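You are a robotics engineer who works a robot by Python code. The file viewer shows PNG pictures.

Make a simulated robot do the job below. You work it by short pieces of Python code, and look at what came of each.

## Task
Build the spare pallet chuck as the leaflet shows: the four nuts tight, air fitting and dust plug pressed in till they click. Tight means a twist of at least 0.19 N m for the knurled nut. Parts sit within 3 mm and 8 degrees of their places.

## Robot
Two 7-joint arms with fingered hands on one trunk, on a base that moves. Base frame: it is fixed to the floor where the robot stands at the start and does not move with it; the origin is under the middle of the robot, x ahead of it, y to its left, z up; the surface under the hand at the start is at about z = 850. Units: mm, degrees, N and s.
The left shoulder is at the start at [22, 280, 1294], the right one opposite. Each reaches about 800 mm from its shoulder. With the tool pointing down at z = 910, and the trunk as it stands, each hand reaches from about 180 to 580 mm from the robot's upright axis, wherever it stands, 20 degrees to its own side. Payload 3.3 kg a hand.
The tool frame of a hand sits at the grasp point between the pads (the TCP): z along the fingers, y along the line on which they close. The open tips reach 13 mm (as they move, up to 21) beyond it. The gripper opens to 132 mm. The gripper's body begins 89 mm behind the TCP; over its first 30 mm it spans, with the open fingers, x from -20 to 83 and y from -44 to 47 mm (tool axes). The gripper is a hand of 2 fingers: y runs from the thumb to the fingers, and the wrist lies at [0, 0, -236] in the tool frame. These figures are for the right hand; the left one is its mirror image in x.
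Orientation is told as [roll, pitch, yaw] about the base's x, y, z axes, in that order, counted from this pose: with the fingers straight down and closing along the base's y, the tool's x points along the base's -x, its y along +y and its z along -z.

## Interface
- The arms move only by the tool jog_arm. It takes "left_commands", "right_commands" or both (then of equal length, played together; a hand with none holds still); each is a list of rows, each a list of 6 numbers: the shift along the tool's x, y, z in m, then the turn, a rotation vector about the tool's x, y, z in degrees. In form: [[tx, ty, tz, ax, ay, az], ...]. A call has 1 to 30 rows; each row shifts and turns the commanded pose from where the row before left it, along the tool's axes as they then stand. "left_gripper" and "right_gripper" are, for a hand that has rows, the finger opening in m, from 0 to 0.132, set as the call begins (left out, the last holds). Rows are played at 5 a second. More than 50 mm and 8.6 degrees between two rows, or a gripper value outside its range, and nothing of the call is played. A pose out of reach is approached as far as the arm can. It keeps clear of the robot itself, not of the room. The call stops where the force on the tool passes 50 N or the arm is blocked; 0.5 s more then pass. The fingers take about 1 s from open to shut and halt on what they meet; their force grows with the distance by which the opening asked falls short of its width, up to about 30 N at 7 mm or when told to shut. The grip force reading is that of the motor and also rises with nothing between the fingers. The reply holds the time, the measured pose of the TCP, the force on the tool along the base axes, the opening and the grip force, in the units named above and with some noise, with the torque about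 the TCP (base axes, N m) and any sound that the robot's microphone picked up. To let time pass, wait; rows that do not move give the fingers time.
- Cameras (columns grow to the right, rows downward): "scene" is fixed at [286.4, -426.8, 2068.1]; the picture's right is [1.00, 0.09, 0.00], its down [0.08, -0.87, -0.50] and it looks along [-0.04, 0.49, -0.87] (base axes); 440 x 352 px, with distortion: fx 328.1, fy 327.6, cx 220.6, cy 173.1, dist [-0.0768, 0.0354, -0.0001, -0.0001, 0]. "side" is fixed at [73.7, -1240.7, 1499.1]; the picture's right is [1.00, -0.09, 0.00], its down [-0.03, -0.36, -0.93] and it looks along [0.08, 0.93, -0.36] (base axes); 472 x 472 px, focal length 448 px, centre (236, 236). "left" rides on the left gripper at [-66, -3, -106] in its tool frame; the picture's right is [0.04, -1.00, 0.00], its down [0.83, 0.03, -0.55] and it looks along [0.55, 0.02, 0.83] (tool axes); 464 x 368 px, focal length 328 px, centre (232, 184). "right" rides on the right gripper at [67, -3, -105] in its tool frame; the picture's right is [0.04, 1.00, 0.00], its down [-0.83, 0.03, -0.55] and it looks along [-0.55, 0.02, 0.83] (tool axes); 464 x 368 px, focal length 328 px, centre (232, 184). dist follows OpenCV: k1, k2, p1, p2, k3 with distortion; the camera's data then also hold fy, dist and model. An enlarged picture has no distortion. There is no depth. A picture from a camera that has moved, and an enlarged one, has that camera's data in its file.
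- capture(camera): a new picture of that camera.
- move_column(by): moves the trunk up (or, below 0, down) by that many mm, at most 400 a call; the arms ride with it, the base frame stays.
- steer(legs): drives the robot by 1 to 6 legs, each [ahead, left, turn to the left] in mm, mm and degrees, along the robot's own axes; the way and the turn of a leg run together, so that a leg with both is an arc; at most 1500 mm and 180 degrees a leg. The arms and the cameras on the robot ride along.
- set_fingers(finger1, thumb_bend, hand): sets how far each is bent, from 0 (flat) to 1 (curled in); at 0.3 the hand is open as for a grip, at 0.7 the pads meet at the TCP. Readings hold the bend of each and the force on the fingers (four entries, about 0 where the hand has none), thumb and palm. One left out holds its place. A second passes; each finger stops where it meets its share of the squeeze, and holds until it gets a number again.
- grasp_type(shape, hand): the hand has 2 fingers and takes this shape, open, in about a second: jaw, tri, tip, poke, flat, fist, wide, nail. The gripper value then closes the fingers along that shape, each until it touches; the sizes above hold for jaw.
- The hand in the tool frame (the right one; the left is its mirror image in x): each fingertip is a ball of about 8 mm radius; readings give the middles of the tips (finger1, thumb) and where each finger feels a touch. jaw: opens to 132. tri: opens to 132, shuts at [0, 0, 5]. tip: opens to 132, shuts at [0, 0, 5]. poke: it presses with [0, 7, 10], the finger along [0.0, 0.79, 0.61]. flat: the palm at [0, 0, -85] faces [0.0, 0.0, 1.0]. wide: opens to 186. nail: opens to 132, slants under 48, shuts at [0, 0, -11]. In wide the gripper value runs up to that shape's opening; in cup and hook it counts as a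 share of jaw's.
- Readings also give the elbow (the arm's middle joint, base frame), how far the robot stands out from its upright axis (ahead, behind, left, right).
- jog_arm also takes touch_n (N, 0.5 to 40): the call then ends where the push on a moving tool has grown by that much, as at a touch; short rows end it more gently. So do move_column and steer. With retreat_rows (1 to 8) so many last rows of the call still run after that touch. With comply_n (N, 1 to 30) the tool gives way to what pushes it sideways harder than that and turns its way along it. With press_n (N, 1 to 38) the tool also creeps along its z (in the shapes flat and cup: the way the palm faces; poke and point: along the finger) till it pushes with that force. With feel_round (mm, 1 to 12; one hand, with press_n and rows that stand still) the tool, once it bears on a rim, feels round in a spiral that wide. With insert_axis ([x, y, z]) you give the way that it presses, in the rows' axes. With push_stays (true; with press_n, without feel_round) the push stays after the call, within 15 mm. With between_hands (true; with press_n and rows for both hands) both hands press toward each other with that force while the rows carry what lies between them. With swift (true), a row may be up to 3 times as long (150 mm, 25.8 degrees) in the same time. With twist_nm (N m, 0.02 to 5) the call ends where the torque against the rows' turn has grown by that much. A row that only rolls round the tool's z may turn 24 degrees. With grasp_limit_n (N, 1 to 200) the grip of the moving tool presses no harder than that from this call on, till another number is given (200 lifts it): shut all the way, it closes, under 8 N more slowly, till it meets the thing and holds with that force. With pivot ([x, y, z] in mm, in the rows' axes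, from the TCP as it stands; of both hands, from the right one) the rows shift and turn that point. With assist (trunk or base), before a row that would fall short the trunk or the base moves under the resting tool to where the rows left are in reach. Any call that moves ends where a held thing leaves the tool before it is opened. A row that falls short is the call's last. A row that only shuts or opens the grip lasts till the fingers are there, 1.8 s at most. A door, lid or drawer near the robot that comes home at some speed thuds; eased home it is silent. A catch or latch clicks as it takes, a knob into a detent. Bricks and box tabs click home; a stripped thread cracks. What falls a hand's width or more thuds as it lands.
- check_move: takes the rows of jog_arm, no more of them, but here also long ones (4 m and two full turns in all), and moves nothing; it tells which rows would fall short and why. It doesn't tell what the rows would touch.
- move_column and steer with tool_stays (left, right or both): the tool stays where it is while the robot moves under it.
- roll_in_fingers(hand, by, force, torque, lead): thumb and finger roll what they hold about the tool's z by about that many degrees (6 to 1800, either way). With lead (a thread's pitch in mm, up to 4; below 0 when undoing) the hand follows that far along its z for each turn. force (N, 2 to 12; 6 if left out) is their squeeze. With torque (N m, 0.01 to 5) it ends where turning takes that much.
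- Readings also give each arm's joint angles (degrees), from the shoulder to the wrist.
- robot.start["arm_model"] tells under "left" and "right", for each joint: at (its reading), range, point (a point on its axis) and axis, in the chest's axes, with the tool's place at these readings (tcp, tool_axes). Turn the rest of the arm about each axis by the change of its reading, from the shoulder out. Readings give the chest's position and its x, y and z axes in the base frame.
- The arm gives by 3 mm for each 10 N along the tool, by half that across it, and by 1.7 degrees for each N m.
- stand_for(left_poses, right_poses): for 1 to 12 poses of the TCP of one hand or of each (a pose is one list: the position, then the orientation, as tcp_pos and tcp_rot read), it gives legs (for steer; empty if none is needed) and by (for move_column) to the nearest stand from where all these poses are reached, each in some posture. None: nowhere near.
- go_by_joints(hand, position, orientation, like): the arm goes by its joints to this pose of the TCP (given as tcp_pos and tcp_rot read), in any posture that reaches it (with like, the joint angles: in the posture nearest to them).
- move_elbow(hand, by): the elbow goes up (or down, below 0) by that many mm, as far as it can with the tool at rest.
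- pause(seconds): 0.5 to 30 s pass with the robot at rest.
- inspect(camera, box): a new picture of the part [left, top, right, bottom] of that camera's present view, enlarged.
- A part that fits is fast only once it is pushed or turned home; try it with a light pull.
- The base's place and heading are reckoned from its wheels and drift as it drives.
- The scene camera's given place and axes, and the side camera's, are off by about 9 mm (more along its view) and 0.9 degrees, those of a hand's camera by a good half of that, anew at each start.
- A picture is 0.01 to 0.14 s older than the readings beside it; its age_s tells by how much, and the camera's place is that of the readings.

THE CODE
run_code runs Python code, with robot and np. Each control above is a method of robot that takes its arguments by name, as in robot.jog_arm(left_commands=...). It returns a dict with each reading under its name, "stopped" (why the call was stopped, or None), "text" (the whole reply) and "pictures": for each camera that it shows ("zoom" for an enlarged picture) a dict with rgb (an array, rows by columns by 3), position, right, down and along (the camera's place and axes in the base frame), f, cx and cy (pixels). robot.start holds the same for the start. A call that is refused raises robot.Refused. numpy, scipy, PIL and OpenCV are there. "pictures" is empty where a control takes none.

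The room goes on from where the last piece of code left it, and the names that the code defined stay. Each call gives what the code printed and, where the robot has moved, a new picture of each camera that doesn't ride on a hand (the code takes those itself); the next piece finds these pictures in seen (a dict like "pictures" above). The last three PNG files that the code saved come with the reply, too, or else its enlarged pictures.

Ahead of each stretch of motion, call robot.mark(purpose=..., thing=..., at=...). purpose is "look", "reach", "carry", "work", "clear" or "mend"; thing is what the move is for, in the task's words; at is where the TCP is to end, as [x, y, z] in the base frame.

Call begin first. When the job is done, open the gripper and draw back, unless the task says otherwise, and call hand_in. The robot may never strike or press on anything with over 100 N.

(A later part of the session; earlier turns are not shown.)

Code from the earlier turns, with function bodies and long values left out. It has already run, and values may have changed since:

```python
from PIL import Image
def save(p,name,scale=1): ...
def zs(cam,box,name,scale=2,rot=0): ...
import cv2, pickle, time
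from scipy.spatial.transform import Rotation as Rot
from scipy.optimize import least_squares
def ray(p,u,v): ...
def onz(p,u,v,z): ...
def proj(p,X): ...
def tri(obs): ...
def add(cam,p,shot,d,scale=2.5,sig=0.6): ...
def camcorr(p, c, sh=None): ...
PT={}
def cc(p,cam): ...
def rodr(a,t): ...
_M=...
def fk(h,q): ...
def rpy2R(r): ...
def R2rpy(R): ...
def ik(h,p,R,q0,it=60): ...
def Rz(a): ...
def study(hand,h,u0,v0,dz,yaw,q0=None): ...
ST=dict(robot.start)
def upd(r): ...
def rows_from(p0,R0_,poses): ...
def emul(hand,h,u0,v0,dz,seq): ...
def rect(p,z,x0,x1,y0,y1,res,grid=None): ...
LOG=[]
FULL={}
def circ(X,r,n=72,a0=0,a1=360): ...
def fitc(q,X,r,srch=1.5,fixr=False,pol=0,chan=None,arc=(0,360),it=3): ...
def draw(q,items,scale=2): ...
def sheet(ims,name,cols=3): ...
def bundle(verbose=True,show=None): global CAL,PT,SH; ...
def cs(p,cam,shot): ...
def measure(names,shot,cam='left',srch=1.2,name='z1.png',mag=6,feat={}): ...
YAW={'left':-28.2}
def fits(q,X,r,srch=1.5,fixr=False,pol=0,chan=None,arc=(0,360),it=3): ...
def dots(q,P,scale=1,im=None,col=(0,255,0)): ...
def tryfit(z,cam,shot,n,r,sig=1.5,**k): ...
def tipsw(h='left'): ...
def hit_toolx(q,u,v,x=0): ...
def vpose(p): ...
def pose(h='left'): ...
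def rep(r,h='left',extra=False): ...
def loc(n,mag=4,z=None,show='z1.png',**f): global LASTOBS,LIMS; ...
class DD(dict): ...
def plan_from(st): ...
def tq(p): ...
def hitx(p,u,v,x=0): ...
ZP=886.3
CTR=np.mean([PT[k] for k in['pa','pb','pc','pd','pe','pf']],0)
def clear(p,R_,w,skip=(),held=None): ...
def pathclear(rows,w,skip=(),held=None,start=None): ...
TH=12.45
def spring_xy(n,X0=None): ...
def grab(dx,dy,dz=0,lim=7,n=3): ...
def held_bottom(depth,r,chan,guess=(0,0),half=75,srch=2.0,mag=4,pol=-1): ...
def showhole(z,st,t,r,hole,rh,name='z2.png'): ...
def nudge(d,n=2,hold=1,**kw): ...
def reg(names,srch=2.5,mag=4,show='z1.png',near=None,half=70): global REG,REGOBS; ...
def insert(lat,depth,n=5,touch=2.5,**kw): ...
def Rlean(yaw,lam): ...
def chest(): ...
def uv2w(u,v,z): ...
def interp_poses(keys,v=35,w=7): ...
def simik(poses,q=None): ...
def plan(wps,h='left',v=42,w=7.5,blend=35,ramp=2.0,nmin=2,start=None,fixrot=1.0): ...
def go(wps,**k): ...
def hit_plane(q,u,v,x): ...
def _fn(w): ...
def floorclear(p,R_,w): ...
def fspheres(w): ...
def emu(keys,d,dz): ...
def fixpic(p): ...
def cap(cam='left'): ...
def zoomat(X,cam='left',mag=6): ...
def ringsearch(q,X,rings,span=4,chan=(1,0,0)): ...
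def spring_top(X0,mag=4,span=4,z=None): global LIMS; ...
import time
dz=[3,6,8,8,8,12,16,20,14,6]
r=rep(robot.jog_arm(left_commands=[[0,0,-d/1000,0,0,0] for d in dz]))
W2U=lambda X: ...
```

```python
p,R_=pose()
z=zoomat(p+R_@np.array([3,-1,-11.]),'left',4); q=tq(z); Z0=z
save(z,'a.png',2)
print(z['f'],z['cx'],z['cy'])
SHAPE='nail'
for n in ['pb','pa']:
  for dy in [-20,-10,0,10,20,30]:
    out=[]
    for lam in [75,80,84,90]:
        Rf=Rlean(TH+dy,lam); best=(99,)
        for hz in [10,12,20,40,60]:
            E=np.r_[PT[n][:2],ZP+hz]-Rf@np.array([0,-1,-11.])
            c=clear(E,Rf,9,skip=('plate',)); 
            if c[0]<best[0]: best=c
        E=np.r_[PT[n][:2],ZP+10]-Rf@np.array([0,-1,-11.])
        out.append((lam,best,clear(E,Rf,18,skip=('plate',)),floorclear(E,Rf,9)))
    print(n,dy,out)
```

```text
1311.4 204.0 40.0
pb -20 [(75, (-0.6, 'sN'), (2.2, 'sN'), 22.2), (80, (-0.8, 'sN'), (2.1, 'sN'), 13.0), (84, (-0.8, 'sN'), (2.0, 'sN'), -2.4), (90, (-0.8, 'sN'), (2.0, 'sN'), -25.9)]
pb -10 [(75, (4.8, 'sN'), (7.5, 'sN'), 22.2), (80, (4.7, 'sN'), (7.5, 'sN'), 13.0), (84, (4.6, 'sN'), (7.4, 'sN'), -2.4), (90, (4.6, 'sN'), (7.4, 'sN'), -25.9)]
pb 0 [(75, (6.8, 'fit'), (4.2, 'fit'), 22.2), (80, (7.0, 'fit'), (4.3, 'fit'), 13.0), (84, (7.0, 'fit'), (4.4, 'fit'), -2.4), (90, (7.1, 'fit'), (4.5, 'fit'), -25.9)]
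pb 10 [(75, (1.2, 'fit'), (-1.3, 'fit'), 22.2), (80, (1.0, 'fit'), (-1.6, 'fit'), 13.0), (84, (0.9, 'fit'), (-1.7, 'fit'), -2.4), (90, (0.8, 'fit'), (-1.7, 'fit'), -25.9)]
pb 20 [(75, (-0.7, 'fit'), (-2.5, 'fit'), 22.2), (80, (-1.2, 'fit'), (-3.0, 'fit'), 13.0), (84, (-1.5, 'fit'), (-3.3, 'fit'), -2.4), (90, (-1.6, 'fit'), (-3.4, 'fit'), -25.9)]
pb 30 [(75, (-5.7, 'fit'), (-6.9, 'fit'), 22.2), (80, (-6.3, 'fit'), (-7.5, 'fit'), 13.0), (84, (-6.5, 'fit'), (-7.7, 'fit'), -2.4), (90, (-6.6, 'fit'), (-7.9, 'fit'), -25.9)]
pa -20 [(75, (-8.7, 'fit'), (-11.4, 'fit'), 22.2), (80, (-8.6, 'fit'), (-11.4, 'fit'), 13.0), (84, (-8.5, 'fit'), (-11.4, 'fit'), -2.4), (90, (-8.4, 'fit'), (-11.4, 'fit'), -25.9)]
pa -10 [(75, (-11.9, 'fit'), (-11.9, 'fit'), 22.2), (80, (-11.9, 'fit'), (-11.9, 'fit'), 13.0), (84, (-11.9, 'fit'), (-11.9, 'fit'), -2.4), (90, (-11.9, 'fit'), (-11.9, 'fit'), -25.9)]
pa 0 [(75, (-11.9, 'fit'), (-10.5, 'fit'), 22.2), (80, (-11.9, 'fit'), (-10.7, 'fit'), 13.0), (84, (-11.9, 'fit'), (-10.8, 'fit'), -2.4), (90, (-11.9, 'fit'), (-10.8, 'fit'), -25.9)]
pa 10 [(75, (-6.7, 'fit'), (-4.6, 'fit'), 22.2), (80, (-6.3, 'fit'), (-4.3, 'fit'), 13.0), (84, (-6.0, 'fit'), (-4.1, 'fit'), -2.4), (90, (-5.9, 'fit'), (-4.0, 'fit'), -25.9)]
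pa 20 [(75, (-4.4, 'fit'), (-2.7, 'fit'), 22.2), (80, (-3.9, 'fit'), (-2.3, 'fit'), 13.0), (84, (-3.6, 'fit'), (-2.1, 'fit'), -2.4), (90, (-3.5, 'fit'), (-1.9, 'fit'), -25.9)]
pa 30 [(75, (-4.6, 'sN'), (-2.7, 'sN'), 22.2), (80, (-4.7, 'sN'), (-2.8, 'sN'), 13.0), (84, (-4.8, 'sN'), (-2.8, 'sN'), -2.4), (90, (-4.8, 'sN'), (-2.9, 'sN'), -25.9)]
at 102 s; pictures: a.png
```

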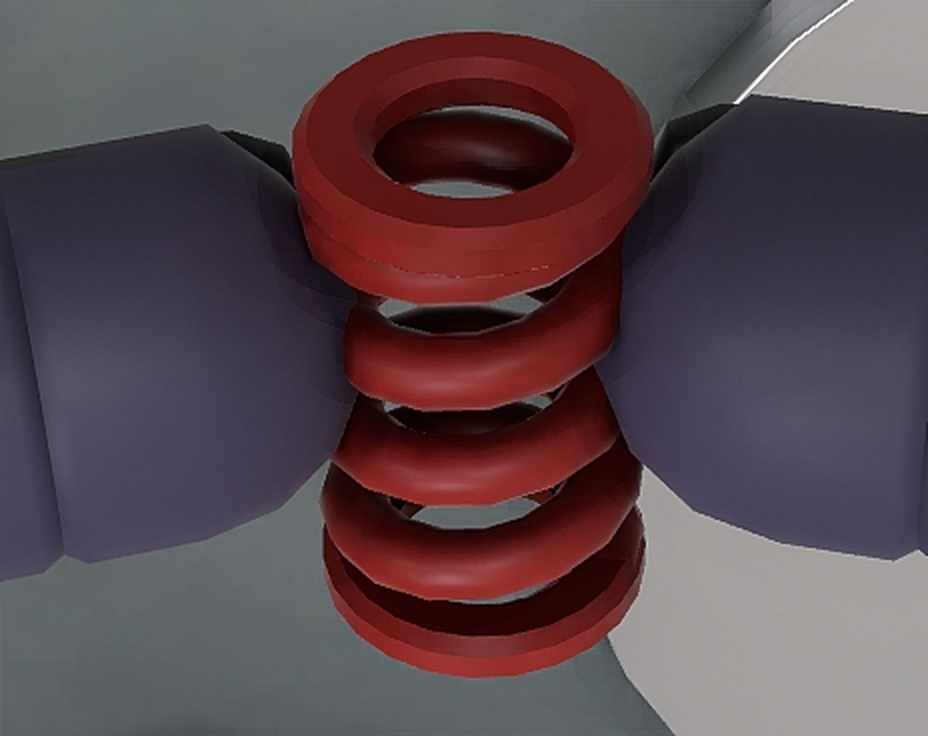

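```python
q=tq(Z0)
def circ3(C,a,r,n=60):
    a=a/np.linalg.norm(a);e1=np.cross(a,[0,1,0]);e1/=np.linalg.norm(e1);e2=np.cross(a,e1);t=np.linspace(0,2*np.pi,n,endpoint=False)
    return C+r*(np.cos(t)[:,None]*e1+np.sin(t)[:,None]*e2)
# hand-read outline points (2x picture)
top_in=np.array([[474,57],[355,130],[593,140],[474,198],[400,75],[550,78]])/2  # inner edge of flat face (r 4.55)
top_out=np.array([[474,32],[474,227],[302,135],[645,140],[350,197],[600,200],[370,57],[580,58]])/2 # outer edge of flat face (r 6.5)
bot=np.array([[485,677],[400,660],[570,657],[345,620],[625,615],[325,570],[645,560]])/2
def dist(P,pts):
    U=proj(q,P);return np.array([np.min(np.linalg.norm(U-x,axis=1)) for x in pts])
def model(x):
    C=x[:3];a=np.array([1,x[3],x[4]]);a/=np.linalg.norm(a);return C,a
def res(x):
    C,a=model(x)
    return np.r_[dist(circ3(C,a,6.5,720),top_out),dist(circ3(C+a*23.5,a,7,720),bot)]
s=least_squares(res,[-9,-1,-11,0,0],diff_step=1e-2,x_scale=[1,1,1,.05,.05]);C,a=model(s.x)
print(C.round(2),a.round(3),np.degrees(a[1:]).round(1),s.fun.round(1),'bottom',(C+24*a).round(2),'at pinch',(C-a*C[0]/a[0]).round(2))
im=cv2.resize(np.asarray(Z0['rgb']).astype('uint8'),None,fx=2,fy=2,interpolation=cv2.INTER_CUBIC)
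for P in (circ3(C,a,6.5),circ3(C,a,4.55),circ3(C+a*23.5,a,7)):
    for u,v in proj(q,P)*2: cv2.circle(im,(int(u),int(v)),1,(0,255,0),-1)
Image.fromarray(im).save('a.png')
p,R_=pose()
Rf=Rlean(TH-5,86);Ef=np.r_[PT['pb'][:2],ZP+10.5]-Rf@np.array([0,-1,-11.])
for back in [0,50,100,150,200,250]:
  for lat in [0,-80,-160]:
    d=uv2w(-back,lat,0)
    keys=[(p,R_),(Ef+[0,0,90]-d+uv2w(-20,60,0),Rlean(70,20)),(Ef+[0,0,75]-d,Rf),(Ef-d,Rf)]
    print(back,lat,simik(interp_poses(keys)))
```

```text
[-8.08 -1.7  -9.14] [1.    0.011 0.016] [0.7 0.9] [1.5 1.2 3.6 2.3 0.3 2.2 0.6 1.2 0.2 0.3 0.6 0.5 0.3 0.4 1.4] bottom [15.91 -1.43 -8.77] at pinch [ 0.   -1.61 -9.02]
0 0 (array([ -66.,  147.,    3.,  132.,   -4., -115.,  -70.]), np.float64(370.1), (0, 4), array([ 503.,   13., 1401.]), array([ 431.,  -52., 1149.]))
0 -80 (array([  29.,   44., -140.,   91.,  -31., -115.,  -59.]), np.float64(203.9), (0, 4), array([ 389.,  111., 1124.]), array([229., 102., 916.]))
0 -160 (array([ -35.,   36.,  -52.,   59.,   84.,   -6., -172.]), np.float64(445.3), (0, 5), array([ 179.,  182., 1115.]), array([216., 173., 900.]))
50 0 (array([-66., 147.,   9.,  85., -84., -10., 120.]), np.float64(482.8), (0, 1), array([ 503.,   10., 1402.]), array([ 620.,   14., 1216.]))
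50 -80 (array([  35.,   46., -139.,   86.,  -42., -115.,  -51.]), np.float64(122.6), (0, 1), array([ 407.,  111., 1139.]), array([286., 115., 913.]))
50 -160 (array([ -27.,   42.,  -62.,   54.,   84.,  -16., -172.]), np.float64(123.7), (0, 5), array([ 221.,  186., 1115.]), array([266., 190., 900.]))
100 0 (array([-28.,   5.,  12.,  87.,  27.,  18., 112.]), np.float64(502.7), (0, 1), array([ 136.,   65., 1059.]), array([355.,  49., 913.]))
100 -80 (array([ -66.,  132.,   -5.,  112.,  -18., -115.,  -46.]), np.float64(379.3), (0, 1), array([ 490.,   88., 1380.]), array([ 503.,   52., 1115.]))
100 -160 (array([ -18.,   46.,  -71.,   46.,   84.,  -23., -172.]), np.float64(73.6), (0, 5), array([ 257.,  183., 1115.]), array([319., 206., 906.]))
150 0 (array([ -66.,  140.,   -1.,  110.,   -9., -115.,  -64.]), np.float64(383.7), (0, 1), array([ 499.,   51., 1391.]), array([ 528.,    2., 1128.]))
150 -80 (array([ -66.,  132.,   -6.,  105.,  -18., -115.,  -45.]), np.float64(392.2), (0, 1), array([ 489.,   91., 1379.]), array([ 532.,   71., 1115.]))
150 -160 (array([  -8.,   48.,  -85.,   36.,   82.,  -32., -163.]), np.float64(47.3), (0, 7), array([ 290.,  174., 1114.]), array([370., 216., 913.]))
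200 0 (array([ 141.,  147., -147.,   86.,   54.,   28., -172.]), np.float64(446.0), (0, 5), array([ 188.,  197., 1128.]), array([ 418.,  270., 1069.]))
200 -80 (array([  14.,   50., -112.,   43.,   78.,  -48., -164.]), np.float64(46.3), (0, 7), array([ 354.,  147., 1123.]), array([436., 149., 913.]))
200 -160 (array([   1.,   47., -100.,   23.,   70.,  -38., -145.]), np.float64(0.6), (0, 7), array([ 313.,  157., 1109.]), array([419., 227., 913.]))
250 0 (array([  30.,   45., -122.,   43.,   64.,  -54., -158.]), np.float64(28.8), (0, 5), array([ 397.,  105., 1127.]), array([502.,  81., 913.]))
250 -80 (array([  19.,   48., -112.,   32.,   63.,  -44., -149.]), np.float64(12.2), (0, 5), array([ 366.,  133., 1120.]), array([485., 159., 913.]))
250 -160 (array([  12.,   46., -130.,   11.,   45.,  -51., -111.]), np.float64(0.0), (3, 5), array([ 338.,  142., 1110.]), array([467., 238., 913.]))
at 102 s; pictures: a.png
```

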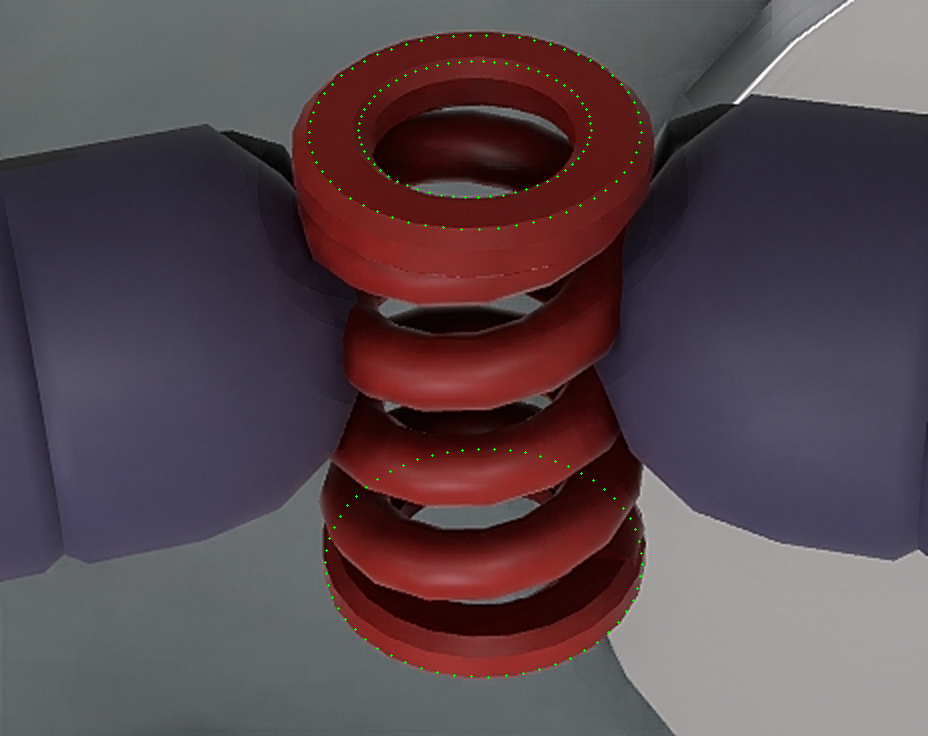

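```python
c,Cm=chest();bx=np.array(ST['robot x, y, heading'][:2]+[0.])
def rel(P,Rr,back,lat,dh,dz):
    Rw=Rz(-dh);return Rw@(np.array(P)-bx-uv2w(-back,lat,0))+bx-[0,0,dz],Rw@Rr
def best_ik(P,Rr,seeds):
    out=[]
    for s in seeds:
        q_,err,mg,pts=ik('left',Cm.T@(P-c),Cm.T@Rr,s,it=50)
        if err<0.5: out.append((round(mg.min()),q_.round(),(c+Cm@pts[3]).round()))
    return max(out,key=lambda x:x[0]) if out else None
seeds=[[12,46,-130,30,45,-51,-111],[0,50,-90,70,40,-50,-110]]
t0=time.time()
for dz in [0,-100,-200]:
  for back in [100,150,200,250]:
    for lat in [0,-80,-160]:
      o=[]
      for dh in [0,-15]:
        b=[best_ik(*rel(Ef+[0,0,h],Rf,back,lat,dh,dz),seeds) for h in (0,75)]
        o.append(None if None in b else (b[0][0],b[1][0],b[0][1].tolist()))
      if any(o): print(dz,back,lat,o)
print(time.time()-t0)
print([l.split('\n')[0]+' '+[x for x in l.split('\n') if x.startswith('left_joint')][0]+' '+l.split('\n')[1]+l.split('\n')[2] for l in LOG[-22:]])
```

```text
0 200 -160 [(15, 0, [3.0, 48.0, -107.0, 24.0, 69.0, -43.0, -142.0]), None]
0 250 -160 [(9, 12, [12.0, 46.0, -130.0, 11.0, 45.0, -51.0, -111.0]), (14, 3, [-10.0, 48.0, -118.0, 16.0, 44.0, -64.0, -100.0])]
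-100 250 -160 [(9, 1, [10.0, 73.0, -96.0, 62.0, 73.0, -35.0, -163.0]), None]
-200 250 -160 [(1, 4, [1.0, 93.0, -84.0, 88.0, 74.0, -35.0, -171.0]), None]
6.324615955352783
['t: 59.9 left_joint angles: [86.6, 76.3, -121.4, 115.1, -57.6, -15.2, -60.1] left_tcp_pos: [504.1, 26.3, 888.9]left_tcp_rot: [-0.3, 0.0, 57.2]', 't: 61.0 left_joint angles: [85.9, 76.0, -121.5, 114.6, -56.7, -15.4, -60.3] left_tcp_pos: [503.9, 27.9, 886.1]left_tcp_rot: [-0.4, 0.0, 57.3]', 't: 63.0 left_joint angles: [84.9, 75.5, -121.7, 113.7, -55.5, -15.6, -60.9] left_tcp_pos: [505.0, 26.2, 880.1]left_tcp_rot: [-0.4, 0.0, 57.2]', 't: 64.5 left_joint angles: [84.7, 75.5, -121.8, 113.7, -55.4, -15.7, -60.9] left_tcp_pos: [503.5, 27.9, 879.6]left_tcp_rot: [-0.4, 0.0, 57.2]', 't: 66.9 left_joint angles: [96.6, 82.2, -113.1, 124.6, -75.2, -9.2, -53.7] left_tcp_pos: [503.6, 26.6, 960.5]left_tcp_rot: [-0.4, 0.0, 57.3]', 't: 69.4 left_joint angles: [96.6, 82.1, -113.1, 124.4, -75.2, -9.1, -53.7] left_tcp_pos: [245.3, -31.6, 961.2]left_tcp_rot: [-0.4, 0.0, 57.3]', 't: 73.6 left_joint angles: [22.4, 57.2, -129.0, 52.9, 66.1, -70.1, -144.5] left_tcp_pos: [391.7, 224.5, 898.6]left_tcp_rot: [0.1, -84.4, 24.3]', 't: 76.0 left_joint angles: [18.5, 53.0, -124.5, 44.7, 56.3, -68.1, -135.7] left_tcp_pos: [391.8, 225.5, 874.9]left_tcp_rot: [0.0, -84.2, 24.1]', 't: 77.4 left_joint angles: [18.5, 53.0, -124.5, 44.6, 56.3, -68.1, -135.7] left_tcp_pos: [391.6, 225.6, 875.0]left_tcp_rot: [0.1, -84.3, 24.0]', 't: 81.6 left_joint angles: [63.5, 127.2, -97.2, 124.6, -57.1, -2.7, -81.3] left_tcp_pos: [126.7, 163.7, 974.7]left_tcp_rot: [-0.1, -0.3, 75.0]', 't: 82.5 left_joint angles: [63.5, 127.2, -97.2, 124.6, -57.1, -2.8, -81.3] left_tcp_pos: [126.7, 163.9, 974.7]left_tcp_rot: [-0.1, -0.3, 75.0]', 't: 84.8 left_joint angles: [63.3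, 126.9, -97.1, 124.3, -57.3, -2.4, -81.3] left_tcp_pos: [384.6, 221.0, 973.4]left_tcp_rot: [0.2, -0.1, 74.8]', 't: 88.0 left_joint angles: [73.1, 119.4, -118.2, 116.2, -46.5, -10.0, -31.1] left_tcp_pos: [384.1, 221.5, 902.2]left_tcp_rot: [-0.2, 0.2, 130.1]', 't: 89.3 left_joint angles: [74.3, 116.2, -123.6, 112.9, -41.9, -10.2, -31.9] left_tcp_pos: [385.4, 222.7, 883.9]left_tcp_rot: [-0.2, 0.2, 130.1]', 't: 90.6 left_joint angles: [74.2, 116.1, -123.8, 113.4, -41.8, -10.7, -31.5] left_tcp_pos: [384.1, 219.1, 883.0]left_tcp_rot: [-0.2, 0.2, 130.1]', 't: 91.6 left_joint angles: [74.1, 116.2, -123.6, 113.4, -41.9, -10.6, -31.6] left_tcp_pos: [384.4, 219.4, 883.4]left_tcp_rot: [-0.2, 0.2, 130.1]', 't: 92.5 left_joint angles: [74.2, 116.2, -123.6, 113.4, -41.9, -10.6, -31.6] left_tcp_pos: [384.5, 219.4, 883.5]left_tcp_rot: [-0.2, 0.2, 130.1]', 't: 95.1 left_joint angles: [74.2, 116.2, -123.6, 113.4, -41.9, -10.6, -31.6] left_tcp_pos: [384.4, 219.4, 883.5]left_tcp_rot: [-0.2, 0.2, 130.1]', 't: 96.4 left_joint angles: [75.1, 115.2, -132.4, 107.9, -33.6, -8.6, -36.4] left_tcp_pos: [369.2, 241.3, 859.5]left_tcp_rot: [-0.2, 0.2, 130.0]', 't: 98.1 left_joint angles: [75.4, 114.8, -133.2, 107.3, -32.9, -8.5, -36.4] left_tcp_pos: [370.0, 241.6, 859.0]left_tcp_rot: [-0.2, 0.3, 130.1]', 't: 99.5 left_joint angles: [75.3, 114.8, -133.1, 107.5, -33.0, -8.6, -36.3] left_tcp_pos: [369.9, 241.7, 858.9]left_tcp_rot: [-0.2, 0.2, 130.1]', 't: 101.8 left_joint angles: [65.0, 128.7, -104.8, 120.7, -51.7, -3.3, -33.0] left_tcp_pos: [369.0, 240.5, 958.6]left_tcp_rot: [-0.3, 0.2, 130.1]']
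at 102 s; pictures: none, as the robot has not moved
```

```python
Rf=Rlean(TH-5,86);PIN=np.array([0,-1.6,-9.5]);Ef=np.r_[PT['pb'][:2],ZP+10.5]-Rf@PIN
res_=[]
for back in [200,230,260,290]:
    for lat in [-140,-180,-220,-260]:
      for dh in [0,-10,-20]:
        b=[best_ik(*rel(Ef+[0,0,h],Rf,back,lat,dh,0),seeds[:1]) for h in (0,70)]
        if None not in b: res_.append((min(b[0][0],b[1][0]),back,lat,dh,b[0][1].tolist(),b[1][1].tolist()))
for x in sorted(res_,reverse=True)[:14]: print(x)
print(robot.stand_for(left_poses=[[float(x) for x in np.r_[Ef+[0,0,h],R2rpy(Rf)]] for h in (0,70)])['text'][:600])
```

```text
(13, 290, -140, -20, [-9.0, 48.0, -125.0, 15.0, 20.0, -66.0, -75.0], [-19.0, 64.0, -102.0, 39.0, 69.0, -62.0, -124.0])
(10, 290, -140, -10, [5.0, 48.0, -132.0, 12.0, 30.0, -58.0, -91.0], [-1.0, 67.0, -101.0, 43.0, 69.0, -46.0, -141.0])
(10, 260, -140, 0, [14.0, 45.0, -126.0, 12.0, 47.0, -48.0, -118.0], [16.0, 66.0, -105.0, 52.0, 70.0, -38.0, -158.0])
(10, 260, -180, -10, [-1.0, 48.0, -133.0, 12.0, 28.0, -64.0, -84.0], [-11.0, 65.0, -100.0, 38.0, 73.0, -49.0, -136.0])
(8, 230, -180, 0, [8.0, 47.0, -128.0, 11.0, 49.0, -52.0, -113.0], [4.0, 66.0, -98.0, 50.0, 76.0, -36.0, -156.0])
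(7, 230, -220, -10, [-6.0, 46.0, -140.0, 11.0, 13.0, -70.0, -65.0], [-19.0, 61.0, -101.0, 29.0, 74.0, -53.0, -127.0])
(6, 260, -140, -10, [-2.0, 49.0, -115.0, 16.0, 52.0, -55.0, -115.0], [-6.0, 67.0, -98.0, 50.0, 78.0, -48.0, -150.0])
(5, 230, -140, 0, [9.0, 47.0, -109.0, 21.0, 63.0, -42.0, -139.0], [9.0, 67.0, -98.0, 59.0, 77.0, -38.0, -167.0])
(5, 200, -220, 0, [2.0, 47.0, -134.0, 10.0, 46.0, -60.0, -102.0], [-7.0, 65.0, -93.0, 44.0, 79.0, -36.0, -151.0])
(4, 260, -140, -20, [-15.0, 48.0, -113.0, 18.0, 44.0, -67.0, -99.0], [-21.0, 63.0, -104.0, 43.0, 80.0, -65.0, -134.0])
(4, 230, -180, -20, [-19.0, 46.0, -119.0, 17.0, 34.0, -73.0, -84.0], [-29.0, 58.0, -105.0, 35.0, 80.0, -69.0, -126.0])
(2, 230, -180, -10, [-8.0, 48.0, -121.0, 14.0, 49.0, -62.0, -105.0], [-16.0, 64.0, -96.0, 44.0, 82.0, -49.0, -146.0])
(2, 200, -180, 0, [1.0, 47.0, -111.0, 16.0, 65.0, -46.0, -131.0], [-5.0, 67.0, -88.0, 57.0, 82.0, -34.0, -165.0])
(1, 200, -220, -10, [-12.0, 47.0, -128.0, 13.0, 39.0, -70.0, -90.0], [-23.0, 60.0, -98.0, 34.0, 83.0, -54.0, -136.0])
legs: []
by: 0.0
at 102 s; pictures: scene, side
```

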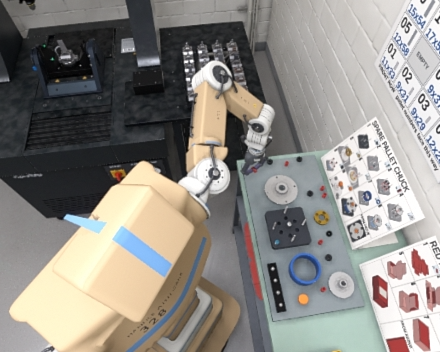

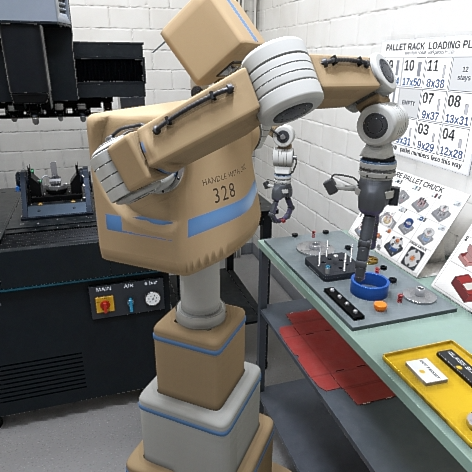

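```python
rng=_M['left']['rng'];rs=np.random.RandomState(0)
print(R2rpy(Rf).round(1), np.abs(rpy2R(R2rpy(Rf))-Rf).max())
for h in (0,70):
    sols=[]
    for k in range(80):
        s=rng[:,0]+rs.rand(7)*(rng[:,1]-rng[:,0])
        q_,err,mg,pts=ik('left',Cm.T@(Ef+[0,0,h]-c),Cm.T@Rf,s,it=70)
        if err<0.5 and not any(np.abs(q_-x[1]).max()<12 for x in sols): sols.append((round(mg.min()),q_.round(),W2U(c+Cm@pts[3]).round(),W2U(c+Cm@pts[5]).round()))
    print(h)
    for x in sorted(sols,key=lambda x:-x[0])[:8]: print('  ',x)
p,R_=pose()
rows=rows_from(p,R_,[(Ef+[0,0,70],Rlean(70,30)),(Ef+[0,0,70],Rf)])
print(robot.check_move(left_commands=rows)['text'])
```

```text
[  0.  -86.    7.4] 2.7755575615628914e-16
0
   (25, array([-41.,   4.,  -3.,  92.,  45.,  24., 117.]), array([  96.,   61., 1089.]), array([256., -28., 913.]))
   (9, array([-39., -14.,  23.,  95.,  10.,  30., 100.]), array([  54.,   -4., 1089.]), array([256., -28., 913.]))
   (2, array([-34., -21.,  37.,  96.,  -7.,  30.,  92.]), array([  49.,  -39., 1086.]), array([256., -28., 913.]))
70
   (16, array([-50.,   7.,  -4., 113.,  45.,  15., 109.]), array([  79.,   94., 1119.]), array([256., -28., 983.]))
   (4, array([-45., -19.,  25., 115.,   5.,  19.,  98.]), array([  21.,   -7., 1113.]), array([256., -28., 983.]))
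left hand would fall short: row 2 (row 2: joint 1, 2 at its end (1 is at the shoulder); short by 2.0 mm and 82.0 degrees; another posture of the arm reaches the last pose; with assist the robot looks for a place from which the rows are in reach)
left fingertips at the last pose, as now bent (base frame): [[477.0, 69.0, 964.0], [479.0, 44.0, 964.0]]
at 102 s; pictures: scene, side
```

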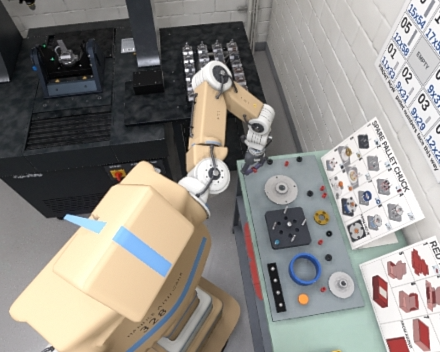

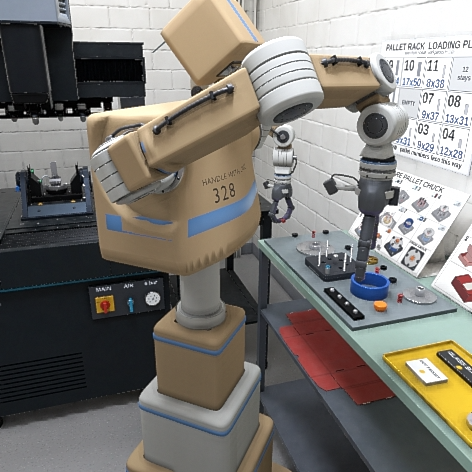

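```python
q0=np.array(ST['left_joint angles'])
def jpath(q0,q1,n=12):
    for s in np.linspace(0,1,n+1):
        pp,RR,pts,axs=fk('left',q0+(q1-q0)*s);P=c+Cm@pp;Rr=Cm@RR
        S=fspheres(9);low=((P+S[:,:3]@Rr.T)[:,2]-S[:,3]).min()
        print('%.2f'%s,'tcp',W2U(P).round(),'z-axis',W2U(Rr[:,2]).round(2),'wrist',W2U(c+Cm@pts[5]).round(),'elbow',W2U(c+Cm@pts[3]).round(),'low %.0f'%low,clear(P,Rr,9,skip=('plate',)))
for off,lam in [((-60,0,80),86),((-30,30,85),80)]:
    E1=Ef+uv2w(*off);q1,err,mg,_=ik('left',Cm.T@(E1-c),Cm.T@Rlean(TH-5,lam),[-50,7,-4,113,45,15,109]);print(off,q1.round(),err,mg.round())
    jpath(q0,q1)
```

```text
(-60, 0, 80) [-56.  10. -19. 116.  60.  21. 110.] 1.46755799117219e-13 [ 10.  33. 128.  28.  24.  94.  62.]
0.00 tcp [408. 158. 960.] z-axis [ 0.01 -0.   -1.  ] wrist [ 405.  158. 1196.] elbow [ 259.  220. 1389.] low 962 (99, None)
0.08 tcp [454.  94. 952.] z-axis [ 0.05 -0.1  -0.99] wrist [ 443.  118. 1187.] elbow [ 314.  205. 1391.] low 954 (76.4, 'covh')
0.17 tcp [470.  10. 935.] z-axis [ 0.03 -0.25 -0.97] wrist [ 464.   69. 1163.] elbow [ 362.  185. 1375.] low 935 (29.9, 'sL')
0.25 tcp [456. -83. 919.] z-axis [-0.05 -0.43 -0.9 ] wrist [ 466.   19. 1132.] elbow [ 397.  164. 1344.] low 914 (0.5, 'sN')
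0.33 tcp [ 421. -173.  915.] z-axis [-0.13 -0.62 -0.78] wrist [ 452.  -27. 1098.] elbow [ 417.  146. 1301.] low 899 (-8.7, 'fit')
0.42 tcp [ 382. -252.  928.] z-axis [-0.18 -0.78 -0.59] wrist [ 426.  -67. 1069.] elbow [ 419.  132. 1252.] low 901 (20.7, 'b1')
0.50 tcp [ 355. -312.  956.] z-axis [-0.16 -0.91 -0.38] wrist [ 393.  -97. 1045.] elbow [ 402.  123. 1202.] low 912 (54.0, 'b2')
0.58 tcp [ 351. -349.  988.] z-axis [-0.04 -0.99 -0.17] wrist [ 359. -116. 1028.] elbow [ 368.  119. 1158.] low 934 (73.9, 'sN')
0.67 tcp [ 370. -355. 1013.] z-axis [ 0.18 -0.98 -0.01] wrist [ 328. -123. 1015.] elbow [ 320.  119. 1125.] low 957 (93.5, 'sN')
0.75 tcp [ 405. -328. 1020.] z-axis [ 0.45 -0.89  0.07] wrist [ 299. -117. 1004.] elbow [ 262.  122. 1105.] low 946 (99, None)
0.83 tcp [ 438. -264. 1009.] z-axis [ 0.71 -0.7   0.06] wrist [270. -99. 996.] elbow [ 197.  124. 1102.] low 938 (99, None)
0.92 tcp [ 451. -168.  989.] z-axis [ 0.91 -0.42 -0.01] wrist [237. -68. 990.] elbow [ 131.  122. 1115.] low 932 (47.7, 'sN')
1.00 tcp [431. -49. 976.] z-axis [ 0.99 -0.09 -0.07] wrist [196. -28. 993.] elbow [  70.  115. 1143.] low 935 (36.6, 'sN')
(-30, 30, 85) [-60.  17. -13. 123.  57.   8. 112.] 1.549447330047954e-13 [  6.  40. 134.  21.  27. 107.  60.]
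0.00 tcp [408. 158. 960.] z-axis [ 0.01 -0.   -1.  ] wrist [ 405.  158. 1196.] elbow [ 259.  220. 1389.] low 962 (99, None)
0.08 tcp [455.  99. 954.] z-axis [ 0.06 -0.08 -0.99] wrist [ 441.  118. 1189.] elbow [ 312.  205. 1393.] low 956 (79.3, 'covh')
0.17 tcp [473.  18. 939.] z-axis [ 0.05 -0.22 -0.97] wrist [ 461.   71. 1169.] elbow [ 359.  186. 1380.] low 940 (35.7, 'sL')
0.25 tcp [462. -71. 923.] z-axis [-0.   -0.39 -0.92] wrist [ 463.   22. 1140.] elbow [ 394.  167. 1352.] low 921 (-3.6, 'sN')
0.33 tcp [ 431. -159.  918.] z-axis [-0.08 -0.58 -0.81] wrist [ 449.  -23. 1110.] elbow [ 414.  150. 1312.] low 905 (-6.7, 'fit')
0.42 tcp [ 394. -236.  928.] z-axis [-0.13 -0.74 -0.66] wrist [ 424.  -61. 1083.] elbow [ 418.  138. 1266.] low 904 (21.5, 'b1')
0.50 tcp [ 369. -296.  952.] z-axis [-0.11 -0.88 -0.47] wrist [ 394.  -88. 1062.] elbow [ 404.  131. 1219.] low 914 (47.4, 'b1')
0.58 tcp [ 365. -332.  981.] z-axis [ 0.   -0.96 -0.28] wrist [ 365. -105. 1047.] elbow [ 374.  130. 1177.] low 933 (80.2, 'sN')
0.67 tcp [ 386. -339. 1004.] z-axis [ 0.2  -0.97 -0.14] wrist [ 338. -110. 1036.] elbow [ 330.  134. 1144.] low 956 (92.9, 'sN')
0.75 tcp [ 422. -311. 1011.] z-axis [ 0.45 -0.89 -0.07] wrist [ 314. -101. 1028.] elbow [ 275.  140. 1125.] low 970 (99, None)
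0.83 tcp [ 457. -245. 1003.] z-axis [ 0.71 -0.7  -0.08] wrist [ 291.  -79. 1021.] elbow [ 214.  146. 1122.] low 963 (91.0, 'sR')
0.92 tcp [ 475. -144.  987.] z-axis [ 0.89 -0.43 -0.13] wrist [ 263.  -43. 1017.] elbow [ 151.  150. 1135.] low 959 (40.4, 'sN')
1.00 tcp [461. -19. 981.] z-axis [ 0.98 -0.09 -0.17] wrist [ 229.    2. 1022.] elbow [  91.  147. 1163.] low 964 (31.5, 'sN')
at 102 s; pictures: none, as the robot has not moved
```

```python
keys=('t:','left_tcp_pos','left_gripper','left_finger','left_touch','left_contact','stopped','heard','left_bend','left_shape')
for l in LOG:
    t=float(l.split('\n')[0][2:]) if l.startswith('t:') else -1
    if 8<t<52 or 88<t<96: print(' | '.join(x.replace('left_','') for x in l.split('\n') if x.startswith(keys)))
```

```text
ripper_width: 11.9 | gripper_force: 15.2 | shape: jaw | bend: [0.68, 0.66] | finger forces: [12.5, 0.1, 0.0, 0.1, 12.3, 0.1] | fingertips: [[0.5, 12.1, 3.0], [-1.0, -13.2, 4.8]] | touch: [[-1.2, 7.7, 4.3], [-1.3, -7.4, 4.2]]
t: 18.4 | tcp_pos: [473.0, -26.7, 914.5] | contact_force: [0.4, 0.4, -0.2] | gripper_width: 11.2 | gripper_force: 13.5 | shape: jaw | bend: [0.68, 0.66] | finger forces: [12.0, 0.1, 0.0, 0.0, 12.2, 0.0] | fingertips: [[0.1, 11.8, 4.8], [-1.0, -13.2, 4.8]] | touch: [[-1.2, 7.1, 4.9], [-1.1, -7.1, 4.2]]
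t: 19.2 | tcp_pos: [470.6, -25.9, 912.0] | contact_force: [0.2, 0.9, -0.4] | gripper_width: 11.2 | gripper_force: 13.7 | shape: jaw | bend: [0.68, 0.66] | finger forces: [11.9, 0.0, 0.0, 0.1, 12.0, 0.0] | fingertips: [[0.1, 11.8, 4.8], [-1.0, -13.2, 4.8]] | touch: [[-0.1, 7.5, 5.1], [-1.1, -7.0, 4.8]]
t: 21.5 | tcp_pos: [471.4, -26.6, 902.5] | contact_force: [2.4, -0.2, -0.8] | gripper_width: 11.4 | gripper_force: 19.4 | shape: jaw | bend: [0.68, 0.66] | finger forces: [16.5, 0.0, 0.1, 0.0, 17.4, 0.0] | fingertips: [[0.0, 11.1, 5.2], [-1.0, -13.2, 4.8]] | touch: [[-0.4, 7.1, 5.2], [-0.8, -6.4, 4.1]] | heard: snap | stopped in row 8 (left hand): the force on the tool changed by as much as was asked; the commanded pose now lies on the row's line, as far along as the tool got
t: 23.1 | tcp_pos: [471.6, -26.8, 902.0] | contact_force: [2.8, 0.5, 0.9] | gripper_width: 11.5 | gripper_force: 30.1 | shape: jaw | bend: [0.69, 0.66] | finger forces: [27.5, 0.0, 0.0, 0.0, 28.9, 0.1] | fingertips: [[-0.1, 11.0, 4.1], [-0.2, -12.5, 2.1]] | touch: [[-0.6, 7.3, 4.4], [-1.7, -6.6, 3.1]] | stopped in row 4 (left hand): the force on the tool changed by as much as was asked; the commanded pose now lies on the row's line, as far along as the tool got
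t: 24.4 | tcp_pos: [471.6, -26.8, 902.1] | contact_force: [3.0, 1.0, -2.4] | gripper_width: 11.5 | gripper_force: 30.2 | shape: jaw | bend: [0.69, 0.66] | finger forces: [27.4, 0.1, 0.0, 0.1, 28.6, 0.0] | fingertips: [[-0.1, 11.0, 4.1], [-0.2, -12.5, 2.1]] | touch: [[-1.2, 5.7, 4.3], [-1.0, -7.4, 2.8]] | stopped in row 4 (left hand): the force on the tool changed by as much as was asked; the commanded pose now lies on the row's line, as far along as the tool got
t: 27.4 | tcp_pos: [431.2, -19.1, 947.2] | contact_force: [0.0, -0.4, -0.1] | gripper_width: 26.2 | gripper_force: 0.1 | shape: jaw | bend: [0.62, 0.62] | finger forces: [0.0, 0.0, 0.0, 0.0, 0.0, 0.0] | fingertips: [[0.0, 20.9, 5.4], [-0.5, -21.8, 5.2]]
t: 28.6 | tcp_pos: [431.0, -19.6, 947.4] | contact_force: [0.1, 0.0, 0.1] | gripper_width: 26.2 | gripper_force: 0.0 | shape: jaw | bend: [0.62, 0.62] | finger forces: [0.1, 0.0, 0.1, 0.0, 0.1, 0.0] | fingertips: [[0.0, 20.9, 5.4], [-0.5, -21.8, 5.2]]
t: 30.4 | tcp_pos: [425.3, -10.6, 888.1] | contact_force: [-0.2, -0.6, 0.1] | gripper_width: 26.2 | gripper_force: 0.1 | shape: jaw | bend: [0.62, 0.62] | finger forces: [0.0, 0.0, 0.1, 0.0, 0.0, 0.0] | fingertips: [[0.0, 20.9, 5.4], [-0.5, -21.8, 5.2]]
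t: 31.6 | tcp_pos: [423.5, -11.4, 888.2] | contact_force: [0.3, -0.3, 0.5] | gripper_width: 9.3 | gripper_force: 6.8 | shape: jaw | bend: [0.67, 0.68] | finger forces: [6.3, 0.1, 0.1, 0.0, 6.4, 0.0] | fingertips: [[-0.3, 13.6, 6.0], [0.8, -12.5, 4.6]] | touch: [[0.5, 7.6, 5.0], [0.2, -6.2, 5.5]]
t: 34.1 | tcp_pos: [488.3, 24.5, 917.7] | contact_force: [0.2, -0.1, -0.4] | gripper_width: 9.3 | gripper_force: 6.6 | shape: jaw | bend: [0.67, 0.68] | finger forces: [6.2, 0.0, 0.0, 0.1, 6.2, 0.1] | fingertips: [[-0.3, 13.6, 6.0], [0.8, -12.5, 4.6]] | touch: [[1.2, 8.0, 5.1], [-0.4, -6.1, 4.1]]
t: 34.7 | tcp_pos: [489.0, 20.7, 911.5] | contact_force: [0.5, 0.0, 0.4] | gripper_width: 9.3 | gripper_force: 6.9 | shape: jaw | bend: [0.67, 0.68] | finger forces: [6.2, 0.0, 0.0, 0.0, 6.1, 0.0] | fingertips: [[-0.3, 13.6, 6.0], [0.8, -12.5, 4.6]] | touch: [[1.1, 7.9, 4.7], [-0.2, -6.7, 4.7]]
t: 36.0 | tcp_pos: [489.2, 20.6, 908.3] | contact_force: [0.4, 1.4, 0.5] | gripper_width: 5.2 | gripper_force: 7.1 | shape: jaw | bend: [0.71, 0.71] | finger forces: [0.0, 0.0, 0.1, 0.0, 0.0, 0.0] | fingertips: [[-0.8, 7.8, 3.5], [0.0, -6.4, 3.3]] | stopped in row 4 (left hand): the force on the tool changed by as much as was asked; the commanded pose now lies on the row's line, as far along as the tool got
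t: 39.6 | tcp_pos: [497.7, 25.2, 978.7] | contact_force: [-0.7, -0.4, -0.6] | gripper_width: 27.1 | gripper_force: 0.0 | shape: jaw | bend: [0.62, 0.62] | finger forces: [0.0, 0.1, 0.0, 0.1, 0.0, 0.0] | fingertips: [[-0.7, 21.0, 5.2], [0.3, -21.3, 4.0]]
t: 43.0 | tcp_pos: [506.4, 29.7, 917.2] | contact_force: [-0.5, 0.0, 0.0] | gripper_width: 22.4 | gripper_force: 0.1 | shape: jaw | bend: [0.63, 0.63] | finger forces: [0.0, 0.1, 0.0, 0.0, 0.1, 0.0] | fingertips: [[0.3, 18.9, 4.8], [0.3, -19.1, 4.2]]
t: 44.9 | tcp_pos: [506.4, 30.1, 899.5] | contact_force: [1.1, 0.7, 0.3] | gripper_width: 22.4 | gripper_force: 0.1 | shape: jaw | bend: [0.63, 0.63] | finger forces: [0.0, 0.0, 0.0, 0.1, 0.0, 0.0] | fingertips: [[0.3, 18.9, 4.8], [0.3, -19.1, 4.2]]
t: 46.0 | tcp_pos: [505.1, 31.4, 899.6] | contact_force: [0.4, -0.5, -0.9] | gripper_width: 22.4 | gripper_force: 0.0 | shape: jaw | bend: [0.63, 0.63] | finger forces: [0.2, 0.0, 0.0, 0.1, 0.0, 0.1] | fingertips: [[0.3, 18.9, 4.8], [0.3, -19.1, 4.2]] | stopped in row 3 (left hand): the force on the tool changed by as much as was asked; the commanded pose now lies on the row's line, as far along as the tool got
t: 47.9 | tcp_pos: [504.2, 29.4, 898.9] | contact_force: [0.0, -0.6, 2.4] | gripper_width: 9.9 | gripper_force: 6.7 | shape: jaw | bend: [0.69, 0.66] | finger forces: [5.0, 0.0, 0.0, 0.0, 5.3, 0.1] | fingertips: [[-0.2, 9.9, 5.0], [0.0, -12.5, 4.3]] | touch: [[0.4, 5.1, 6.6], [-1.1, -8.3, 6.2]]
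t: 49.2 | tcp_pos: [505.5, 30.2, 914.4] | contact_force: [-0.5, -0.2, 0.2] | gripper_width: 0.0 | gripper_force: 5.2 | shape: jaw | bend: [0.71, 0.7] | finger forces: [0.1, 0.0, 0.0, 0.1, 0.1, 0.0] | fingertips: [[0.5, 6.5, 5.1], [-0.4, -8.0, 4.7]] | stopped in row 4 (left hand): the held thing left the tool; the commanded pose is now the measured one
t: 50.9 | tcp_pos: [503.0, 27.2, 986.1] | contact_force: [0.3, -0.7, -0.6] | gripper_width: 0.0 | gripper_force: 7.1 | shape: jaw | bend: [0.71, 0.7] | finger forces: [0.0, 0.0, 0.2, 0.0, 0.1, 0.0] | fingertips: [[0.3, 4.8, 4.0], [0.4, -6.6, 4.4]]
t: 51.8 | tcp_pos: [502.8, 26.9, 985.9] | contact_force: [-0.5, -0.3, -1.4] | gripper_width: 125.3 | gripper_force: 0.0 | shape: nail | bend: [0.32, 0.32] | finger forces: [0.1, 0.0, 0.0, 0.0, 0.0, 0.1] | fingertips: [[0.8, 71.2, 7.3], [0.1, -72.3, 6.8]]
t: 89.3 | tcp_pos: [385.4, 222.7, 883.9] | contact_force: [-0.3, 0.3, 0.2] | gripper_width: 25.9 | gripper_force: 0.0 | shape: jaw | bend: [0.62, 0.62] | finger forces: [0.0, 0.0, 0.1, 0.1, 0.0, 0.0] | fingertips: [[0.6, 21.4, 4.6], [-0.1, -21.5, 4.5]]
t: 90.6 | tcp_pos: [384.1, 219.1, 883.0] | contact_force: [-0.1, -0.5, 1.2] | gripper_width: 8.7 | gripper_force: 6.5 | shape: jaw | bend: [0.71, 0.68] | finger forces: [0.0, 0.1, 0.0, 0.0, 0.1, 0.1] | fingertips: [[0.5, 7.0, 2.8], [0.2, -7.5, 3.1]]
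t: 91.6 | tcp_pos: [384.4, 219.4, 883.4] | contact_force: [-0.7, -0.6, 0.4] | gripper_width: 0.0 | gripper_force: 7.2 | shape: jaw | bend: [0.71, 0.7] | finger forces: [0.1, 0.0, 0.0, 0.1, 0.0, 0.0] | fingertips: [[0.7, 5.8, 5.0], [0.0, -4.5, 3.4]] | stopped in row 1 (left hand): the held thing left the tool; the commanded pose is now the measured one
t: 92.5 | tcp_pos: [384.5, 219.4, 883.5] | contact_force: [0.5, -0.1, 0.6] | gripper_width: 123.6 | gripper_force: 0.1 | shape: nail | bend: [0.32, 0.33] | finger forces: [0.0, 0.0, 0.0, 0.0, 0.1, 0.1] | fingertips: [[0.1, 69.9, 7.3], [0.2, -71.2, 5.3]]
t: 95.1 | tcp_pos: [384.4, 219.4, 883.5] | contact_force: [-0.7, -1.0, -0.1] | gripper_width: 26.2 | gripper_force: 0.2 | shape: nail | bend: [0.68, 0.52] | finger forces: [0.0, 0.0, 0.0, 0.0, 0.0, 0.1] | fingertips: [[0.1, 21.0, -10.6], [1.0, -22.1, -12.3]]
at 102 s; pictures: none, as the robot has not moved
```

```python
res_=[]
sd=[[18,53,-124,45,56,-68,-135]]
for back in [240,270,300,330]:
    for lat in [60,0,-60,-120]:
      for dh in [0,-10,-20,-30]:
        b=[best_ik(*rel(Ef+[0,0,h],Rf,back,lat,dh,0),sd) for h in (0,70)]
        if None not in b: res_.append((min(b[0][0],b[1][0]),back,lat,dh,b[0][1].tolist(),b[1][1].tolist()))
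for x in sorted(res_,reverse=True)[:16]: print(x)
```

```text
(18, 330, -60, -30, [-14.0, 49.0, -110.0, 20.0, 24.0, -65.0, -83.0], [-21.0, 66.0, -103.0, 47.0, 62.0, -70.0, -117.0])
(16, 330, -60, -20, [-0.0, 51.0, -113.0, 18.0, 37.0, -57.0, -104.0], [-3.0, 69.0, -102.0, 50.0, 66.0, -57.0, -137.0])
(15, 330, 0, -10, [20.0, 46.0, -111.0, 23.0, 46.0, -47.0, -133.0], [29.0, 65.0, -113.0, 57.0, 62.0, -51.0, -157.0])
(14, 330, 0, -20, [5.0, 53.0, -105.0, 30.0, 50.0, -56.0, -129.0], [8.0, 70.0, -106.0, 59.0, 70.0, -59.0, -151.0])
(14, 300, -120, -20, [-7.0, 49.0, -121.0, 16.0, 28.0, -64.0, -86.0], [-15.0, 66.0, -102.0, 42.0, 69.0, -60.0, -128.0])
(13, 330, 60, -20, [15.0, 54.0, -110.0, 40.0, 51.0, -60.0, -137.0], [22.0, 68.0, -113.0, 64.0, 70.0, -62.0, -159.0])
(13, 330, 0, -30, [-11.0, 54.0, -100.0, 32.0, 47.0, -64.0, -115.0], [-10.0, 70.0, -107.0, 57.0, 71.0, -71.0, -135.0])
(13, 300, -60, -10, [10.0, 49.0, -108.0, 24.0, 53.0, -48.0, -133.0], [14.0, 68.0, -106.0, 57.0, 71.0, -49.0, -158.0])
(13, 270, -120, -30, [-23.0, 46.0, -111.0, 21.0, 28.0, -74.0, -80.0], [-30.0, 59.0, -109.0, 42.0, 71.0, -80.0, -115.0])
(12, 300, -60, 0, [25.0, 41.0, -124.0, 14.0, 42.0, -44.0, -125.0], [34.0, 61.0, -115.0, 54.0, 62.0, -43.0, -160.0])
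(11, 330, 60, -10, [28.0, 45.0, -114.0, 31.0, 45.0, -51.0, -141.0], [40.0, 61.0, -121.0, 61.0, 60.0, -57.0, -161.0])
(11, 330, -60, -10, [16.0, 46.0, -126.0, 13.0, 33.0, -51.0, -106.0], [18.0, 67.0, -106.0, 50.0, 61.0, -46.0, -149.0])
(11, 300, -120, -10, [8.0, 48.0, -129.0, 13.0, 33.0, -56.0, -98.0], [3.0, 67.0, -102.0, 46.0, 68.0, -46.0, -144.0])
(11, 270, 0, -30, [-10.0, 54.0, -112.0, 44.0, 68.0, -78.0, -131.0], [23.0, 68.0, -127.0, 79.0, -59.0, -104.0, -21.0])
(11, 270, -120, 0, [17.0, 44.0, -123.0, 13.0, 48.0, -45.0, -122.0], [21.0, 65.0, -107.0, 54.0, 68.0, -39.0, -159.0])
(10, 330, 60, 0, [39.0, 30.0, -137.0, 12.0, 21.0, -48.0, -116.0], [51.0, 50.0, -125.0, 53.0, 48.0, -52.0, -157.0])
at 102 s; pictures: none, as the robot has not moved
```

```python
BK,LT,DH=330,0,-20
p,R_=pose()
# world pose of the hand after the drive
def fwd(P,Rr): 
    Rw=Rz(DH);return Rw@(np.array(P)-bx)+bx+uv2w(-BK,LT,0),Rw@Rr
st1=fwd(p,R_);print(W2U(st1[0]).round(),R2rpy(st1[1]).round())
y0=YAW['left'];YAW['left']=130+DH
A=Ef+[0,0,72]
for wps in ([(uv2w(300,0,985),60,20),(uv2w(430,-45,975),25,60),(A,TH-5,86)],
            [(uv2w(290,0,975),50,10),(uv2w(420,-45,972),22,55),(A,TH-5,86)],
            [(uv2w(330,-10,975),45,35),(A,TH-5,86)],[(A,TH-5,86)]):
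    rows=plan(wps,start=st1,w=8.2)
    P,Rr=st1;poses=[]
    for r_ in rows:
        P=P+Rr@np.array(r_[:3])*1000;Rr=Rr@Rot.from_rotvec(np.radians(r_[3:])).as_matrix();poses.append(rel(P,Rr,BK,LT,DH,0))
    print(len(rows),simik(poses),pathclear(rows,9,start=st1))
    dn=[[float(x) for x in np.r_[Rr.T@np.array([0,0,-72.])/1000/4,0,0,0]]]*4
    if len(rows)<=26: print(robot.check_move(left_commands=rows+dn)['text'][:300])
YAW['left']=y0
```

```text
[201.  -6. 962.] [ -0.   0. 110.]
20 (array([   6.,   70., -102.,   59.,   70.,  -57., -153.]), np.float64(0.0), (11, 7), array([ 351.,  216., 1203.]), array([427., 251., 985.])) (17.0, 'sN', 17)
every row is in reach
left fingertips at the last pose, as now bent (base frame): [[621.0, 365.0, 894.0], [632.0, 343.0, 894.0]]
21 (array([   6.,   70., -102.,   59.,   70.,  -57., -153.]), np.float64(0.0), (12, 7), array([ 351.,  216., 1203.]), array([427., 251., 985.])) (16.2, 'sN', 18)
every row is in reach
left fingertips at the last pose, as now bent (base frame): [[621.0, 365.0, 894.0], [632.0, 343.0, 894.0]]
19 (array([   5.,   70., -102.,   59.,   70.,  -57., -153.]), np.float64(0.0), (9, 7), array([ 351.,  216., 1203.]), array([427., 251., 985.])) (15.3, 'sN', 16)
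every row is in reach
left fingertips at the last pose, as now bent (base frame): [[621.0, 365.0, 894.0], [632.0, 342.0, 894.0]]
19 (array([-66., 121., -19.,  89.,  -6., -96., -50.]), np.float64(278.3), (0, 1), array([ 466.,  142., 1361.]), array([ 539.,  190., 1106.])) (14.4, 'sN', 16)
left hand would fall short: row 15 (row 15: the arm can't take that pose from this posture; short by 15.0 mm and 6.0 degrees; another posture of the arm reaches the last pose; with assist the robot looks for a place from which the rows are in reach)
left fingertips at the last pose, as now bent (bas
at 102 s; pictures: scene, side
```

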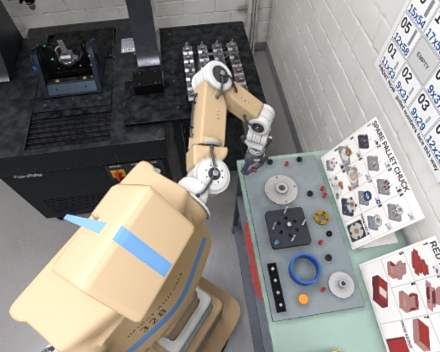

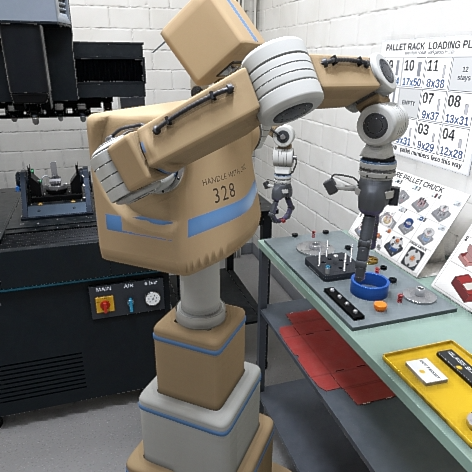

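```python
hd=ST['robot x, y, heading'][2]
d=Rz(-hd)@uv2w(-BK,LT,0);th=np.radians(DH);leg=Rz(-DH/2)@d/(np.sin(th/2)/(th/2));LEG=[float(leg[0]),float(leg[1]),float(DH)];print(LEG)
A=Ef+[0,0,72]
robot.mark(purpose='mend',thing='spring',at=[float(x) for x in A])
r=rep(robot.steer(legs=[LEG]));print(r['robot x, y, heading'])
assert r['stopped'] is None
YAW['left']=R2rpy(pose()[1])[2];print(YAW,W2U(pose()[0]))
r=go([(uv2w(290,0,975),50,10),(uv2w(420,-45,972),22,55),(A,TH-5,86)],pk=dict(w=8.2),hold=1,w=9)
save(FULL['left'],'a.png',2)
```

```text
[-210.75187056102382, -256.1175114750799, -20.0]
t 104.8 stop None | cam-tcp [201.3  37.2 961.4] [ -0.2   0.3 109.9] read [200.2, 37.1, 959.1] | F [-0.9, 1.3, -0.7] T [0.0, 0.01, -0.04] | w 8.9 gf 5.1 tips [[0.1, 11.3, -11.2], [-0.7, -13.7, -12.3]] ff [3.8, 0.1, 0.0, 0.0, 3.8, 0.1]
   >> left_touch: [[-0.1, 5.4, -11.3], [-0.4, -7.9, -12.1]]
[-246.4, -323.9, -48.7]
{'left': np.float64(109.94393171977072)} [204.56952485  -7.05743048 961.36580758]
t 109.3 stop None | cam-tcp [489.   55.2 966.5] [  2.2 -86.1   5.1] read [487.4, 55.9, 966.5] | F [-0.2, 0.1, 0.3] T [-0.02, 0.0, 0.01] | w 8.7 gf 4.2 tips [[0.1, 11.3, -11.2], [-0.7, -13.7, -12.3]] ff [3.5, 0.0, 0.0, 0.0, 3.5, 0.1]
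   >> left_touch: [[-0.1, 5.0, -11.0], [0.2, -7.9, -11.4]]
   rows 22 clear (16.2, 'sN', 18) err cam [-1.  -3.1 -1.6] read [-1.6 -2.3  0.6] q [17.3, 69.9, -123.1, 60.1, 72.4, -65.5, -147.0]
at 109 s; pictures: scene, side, a.png
```

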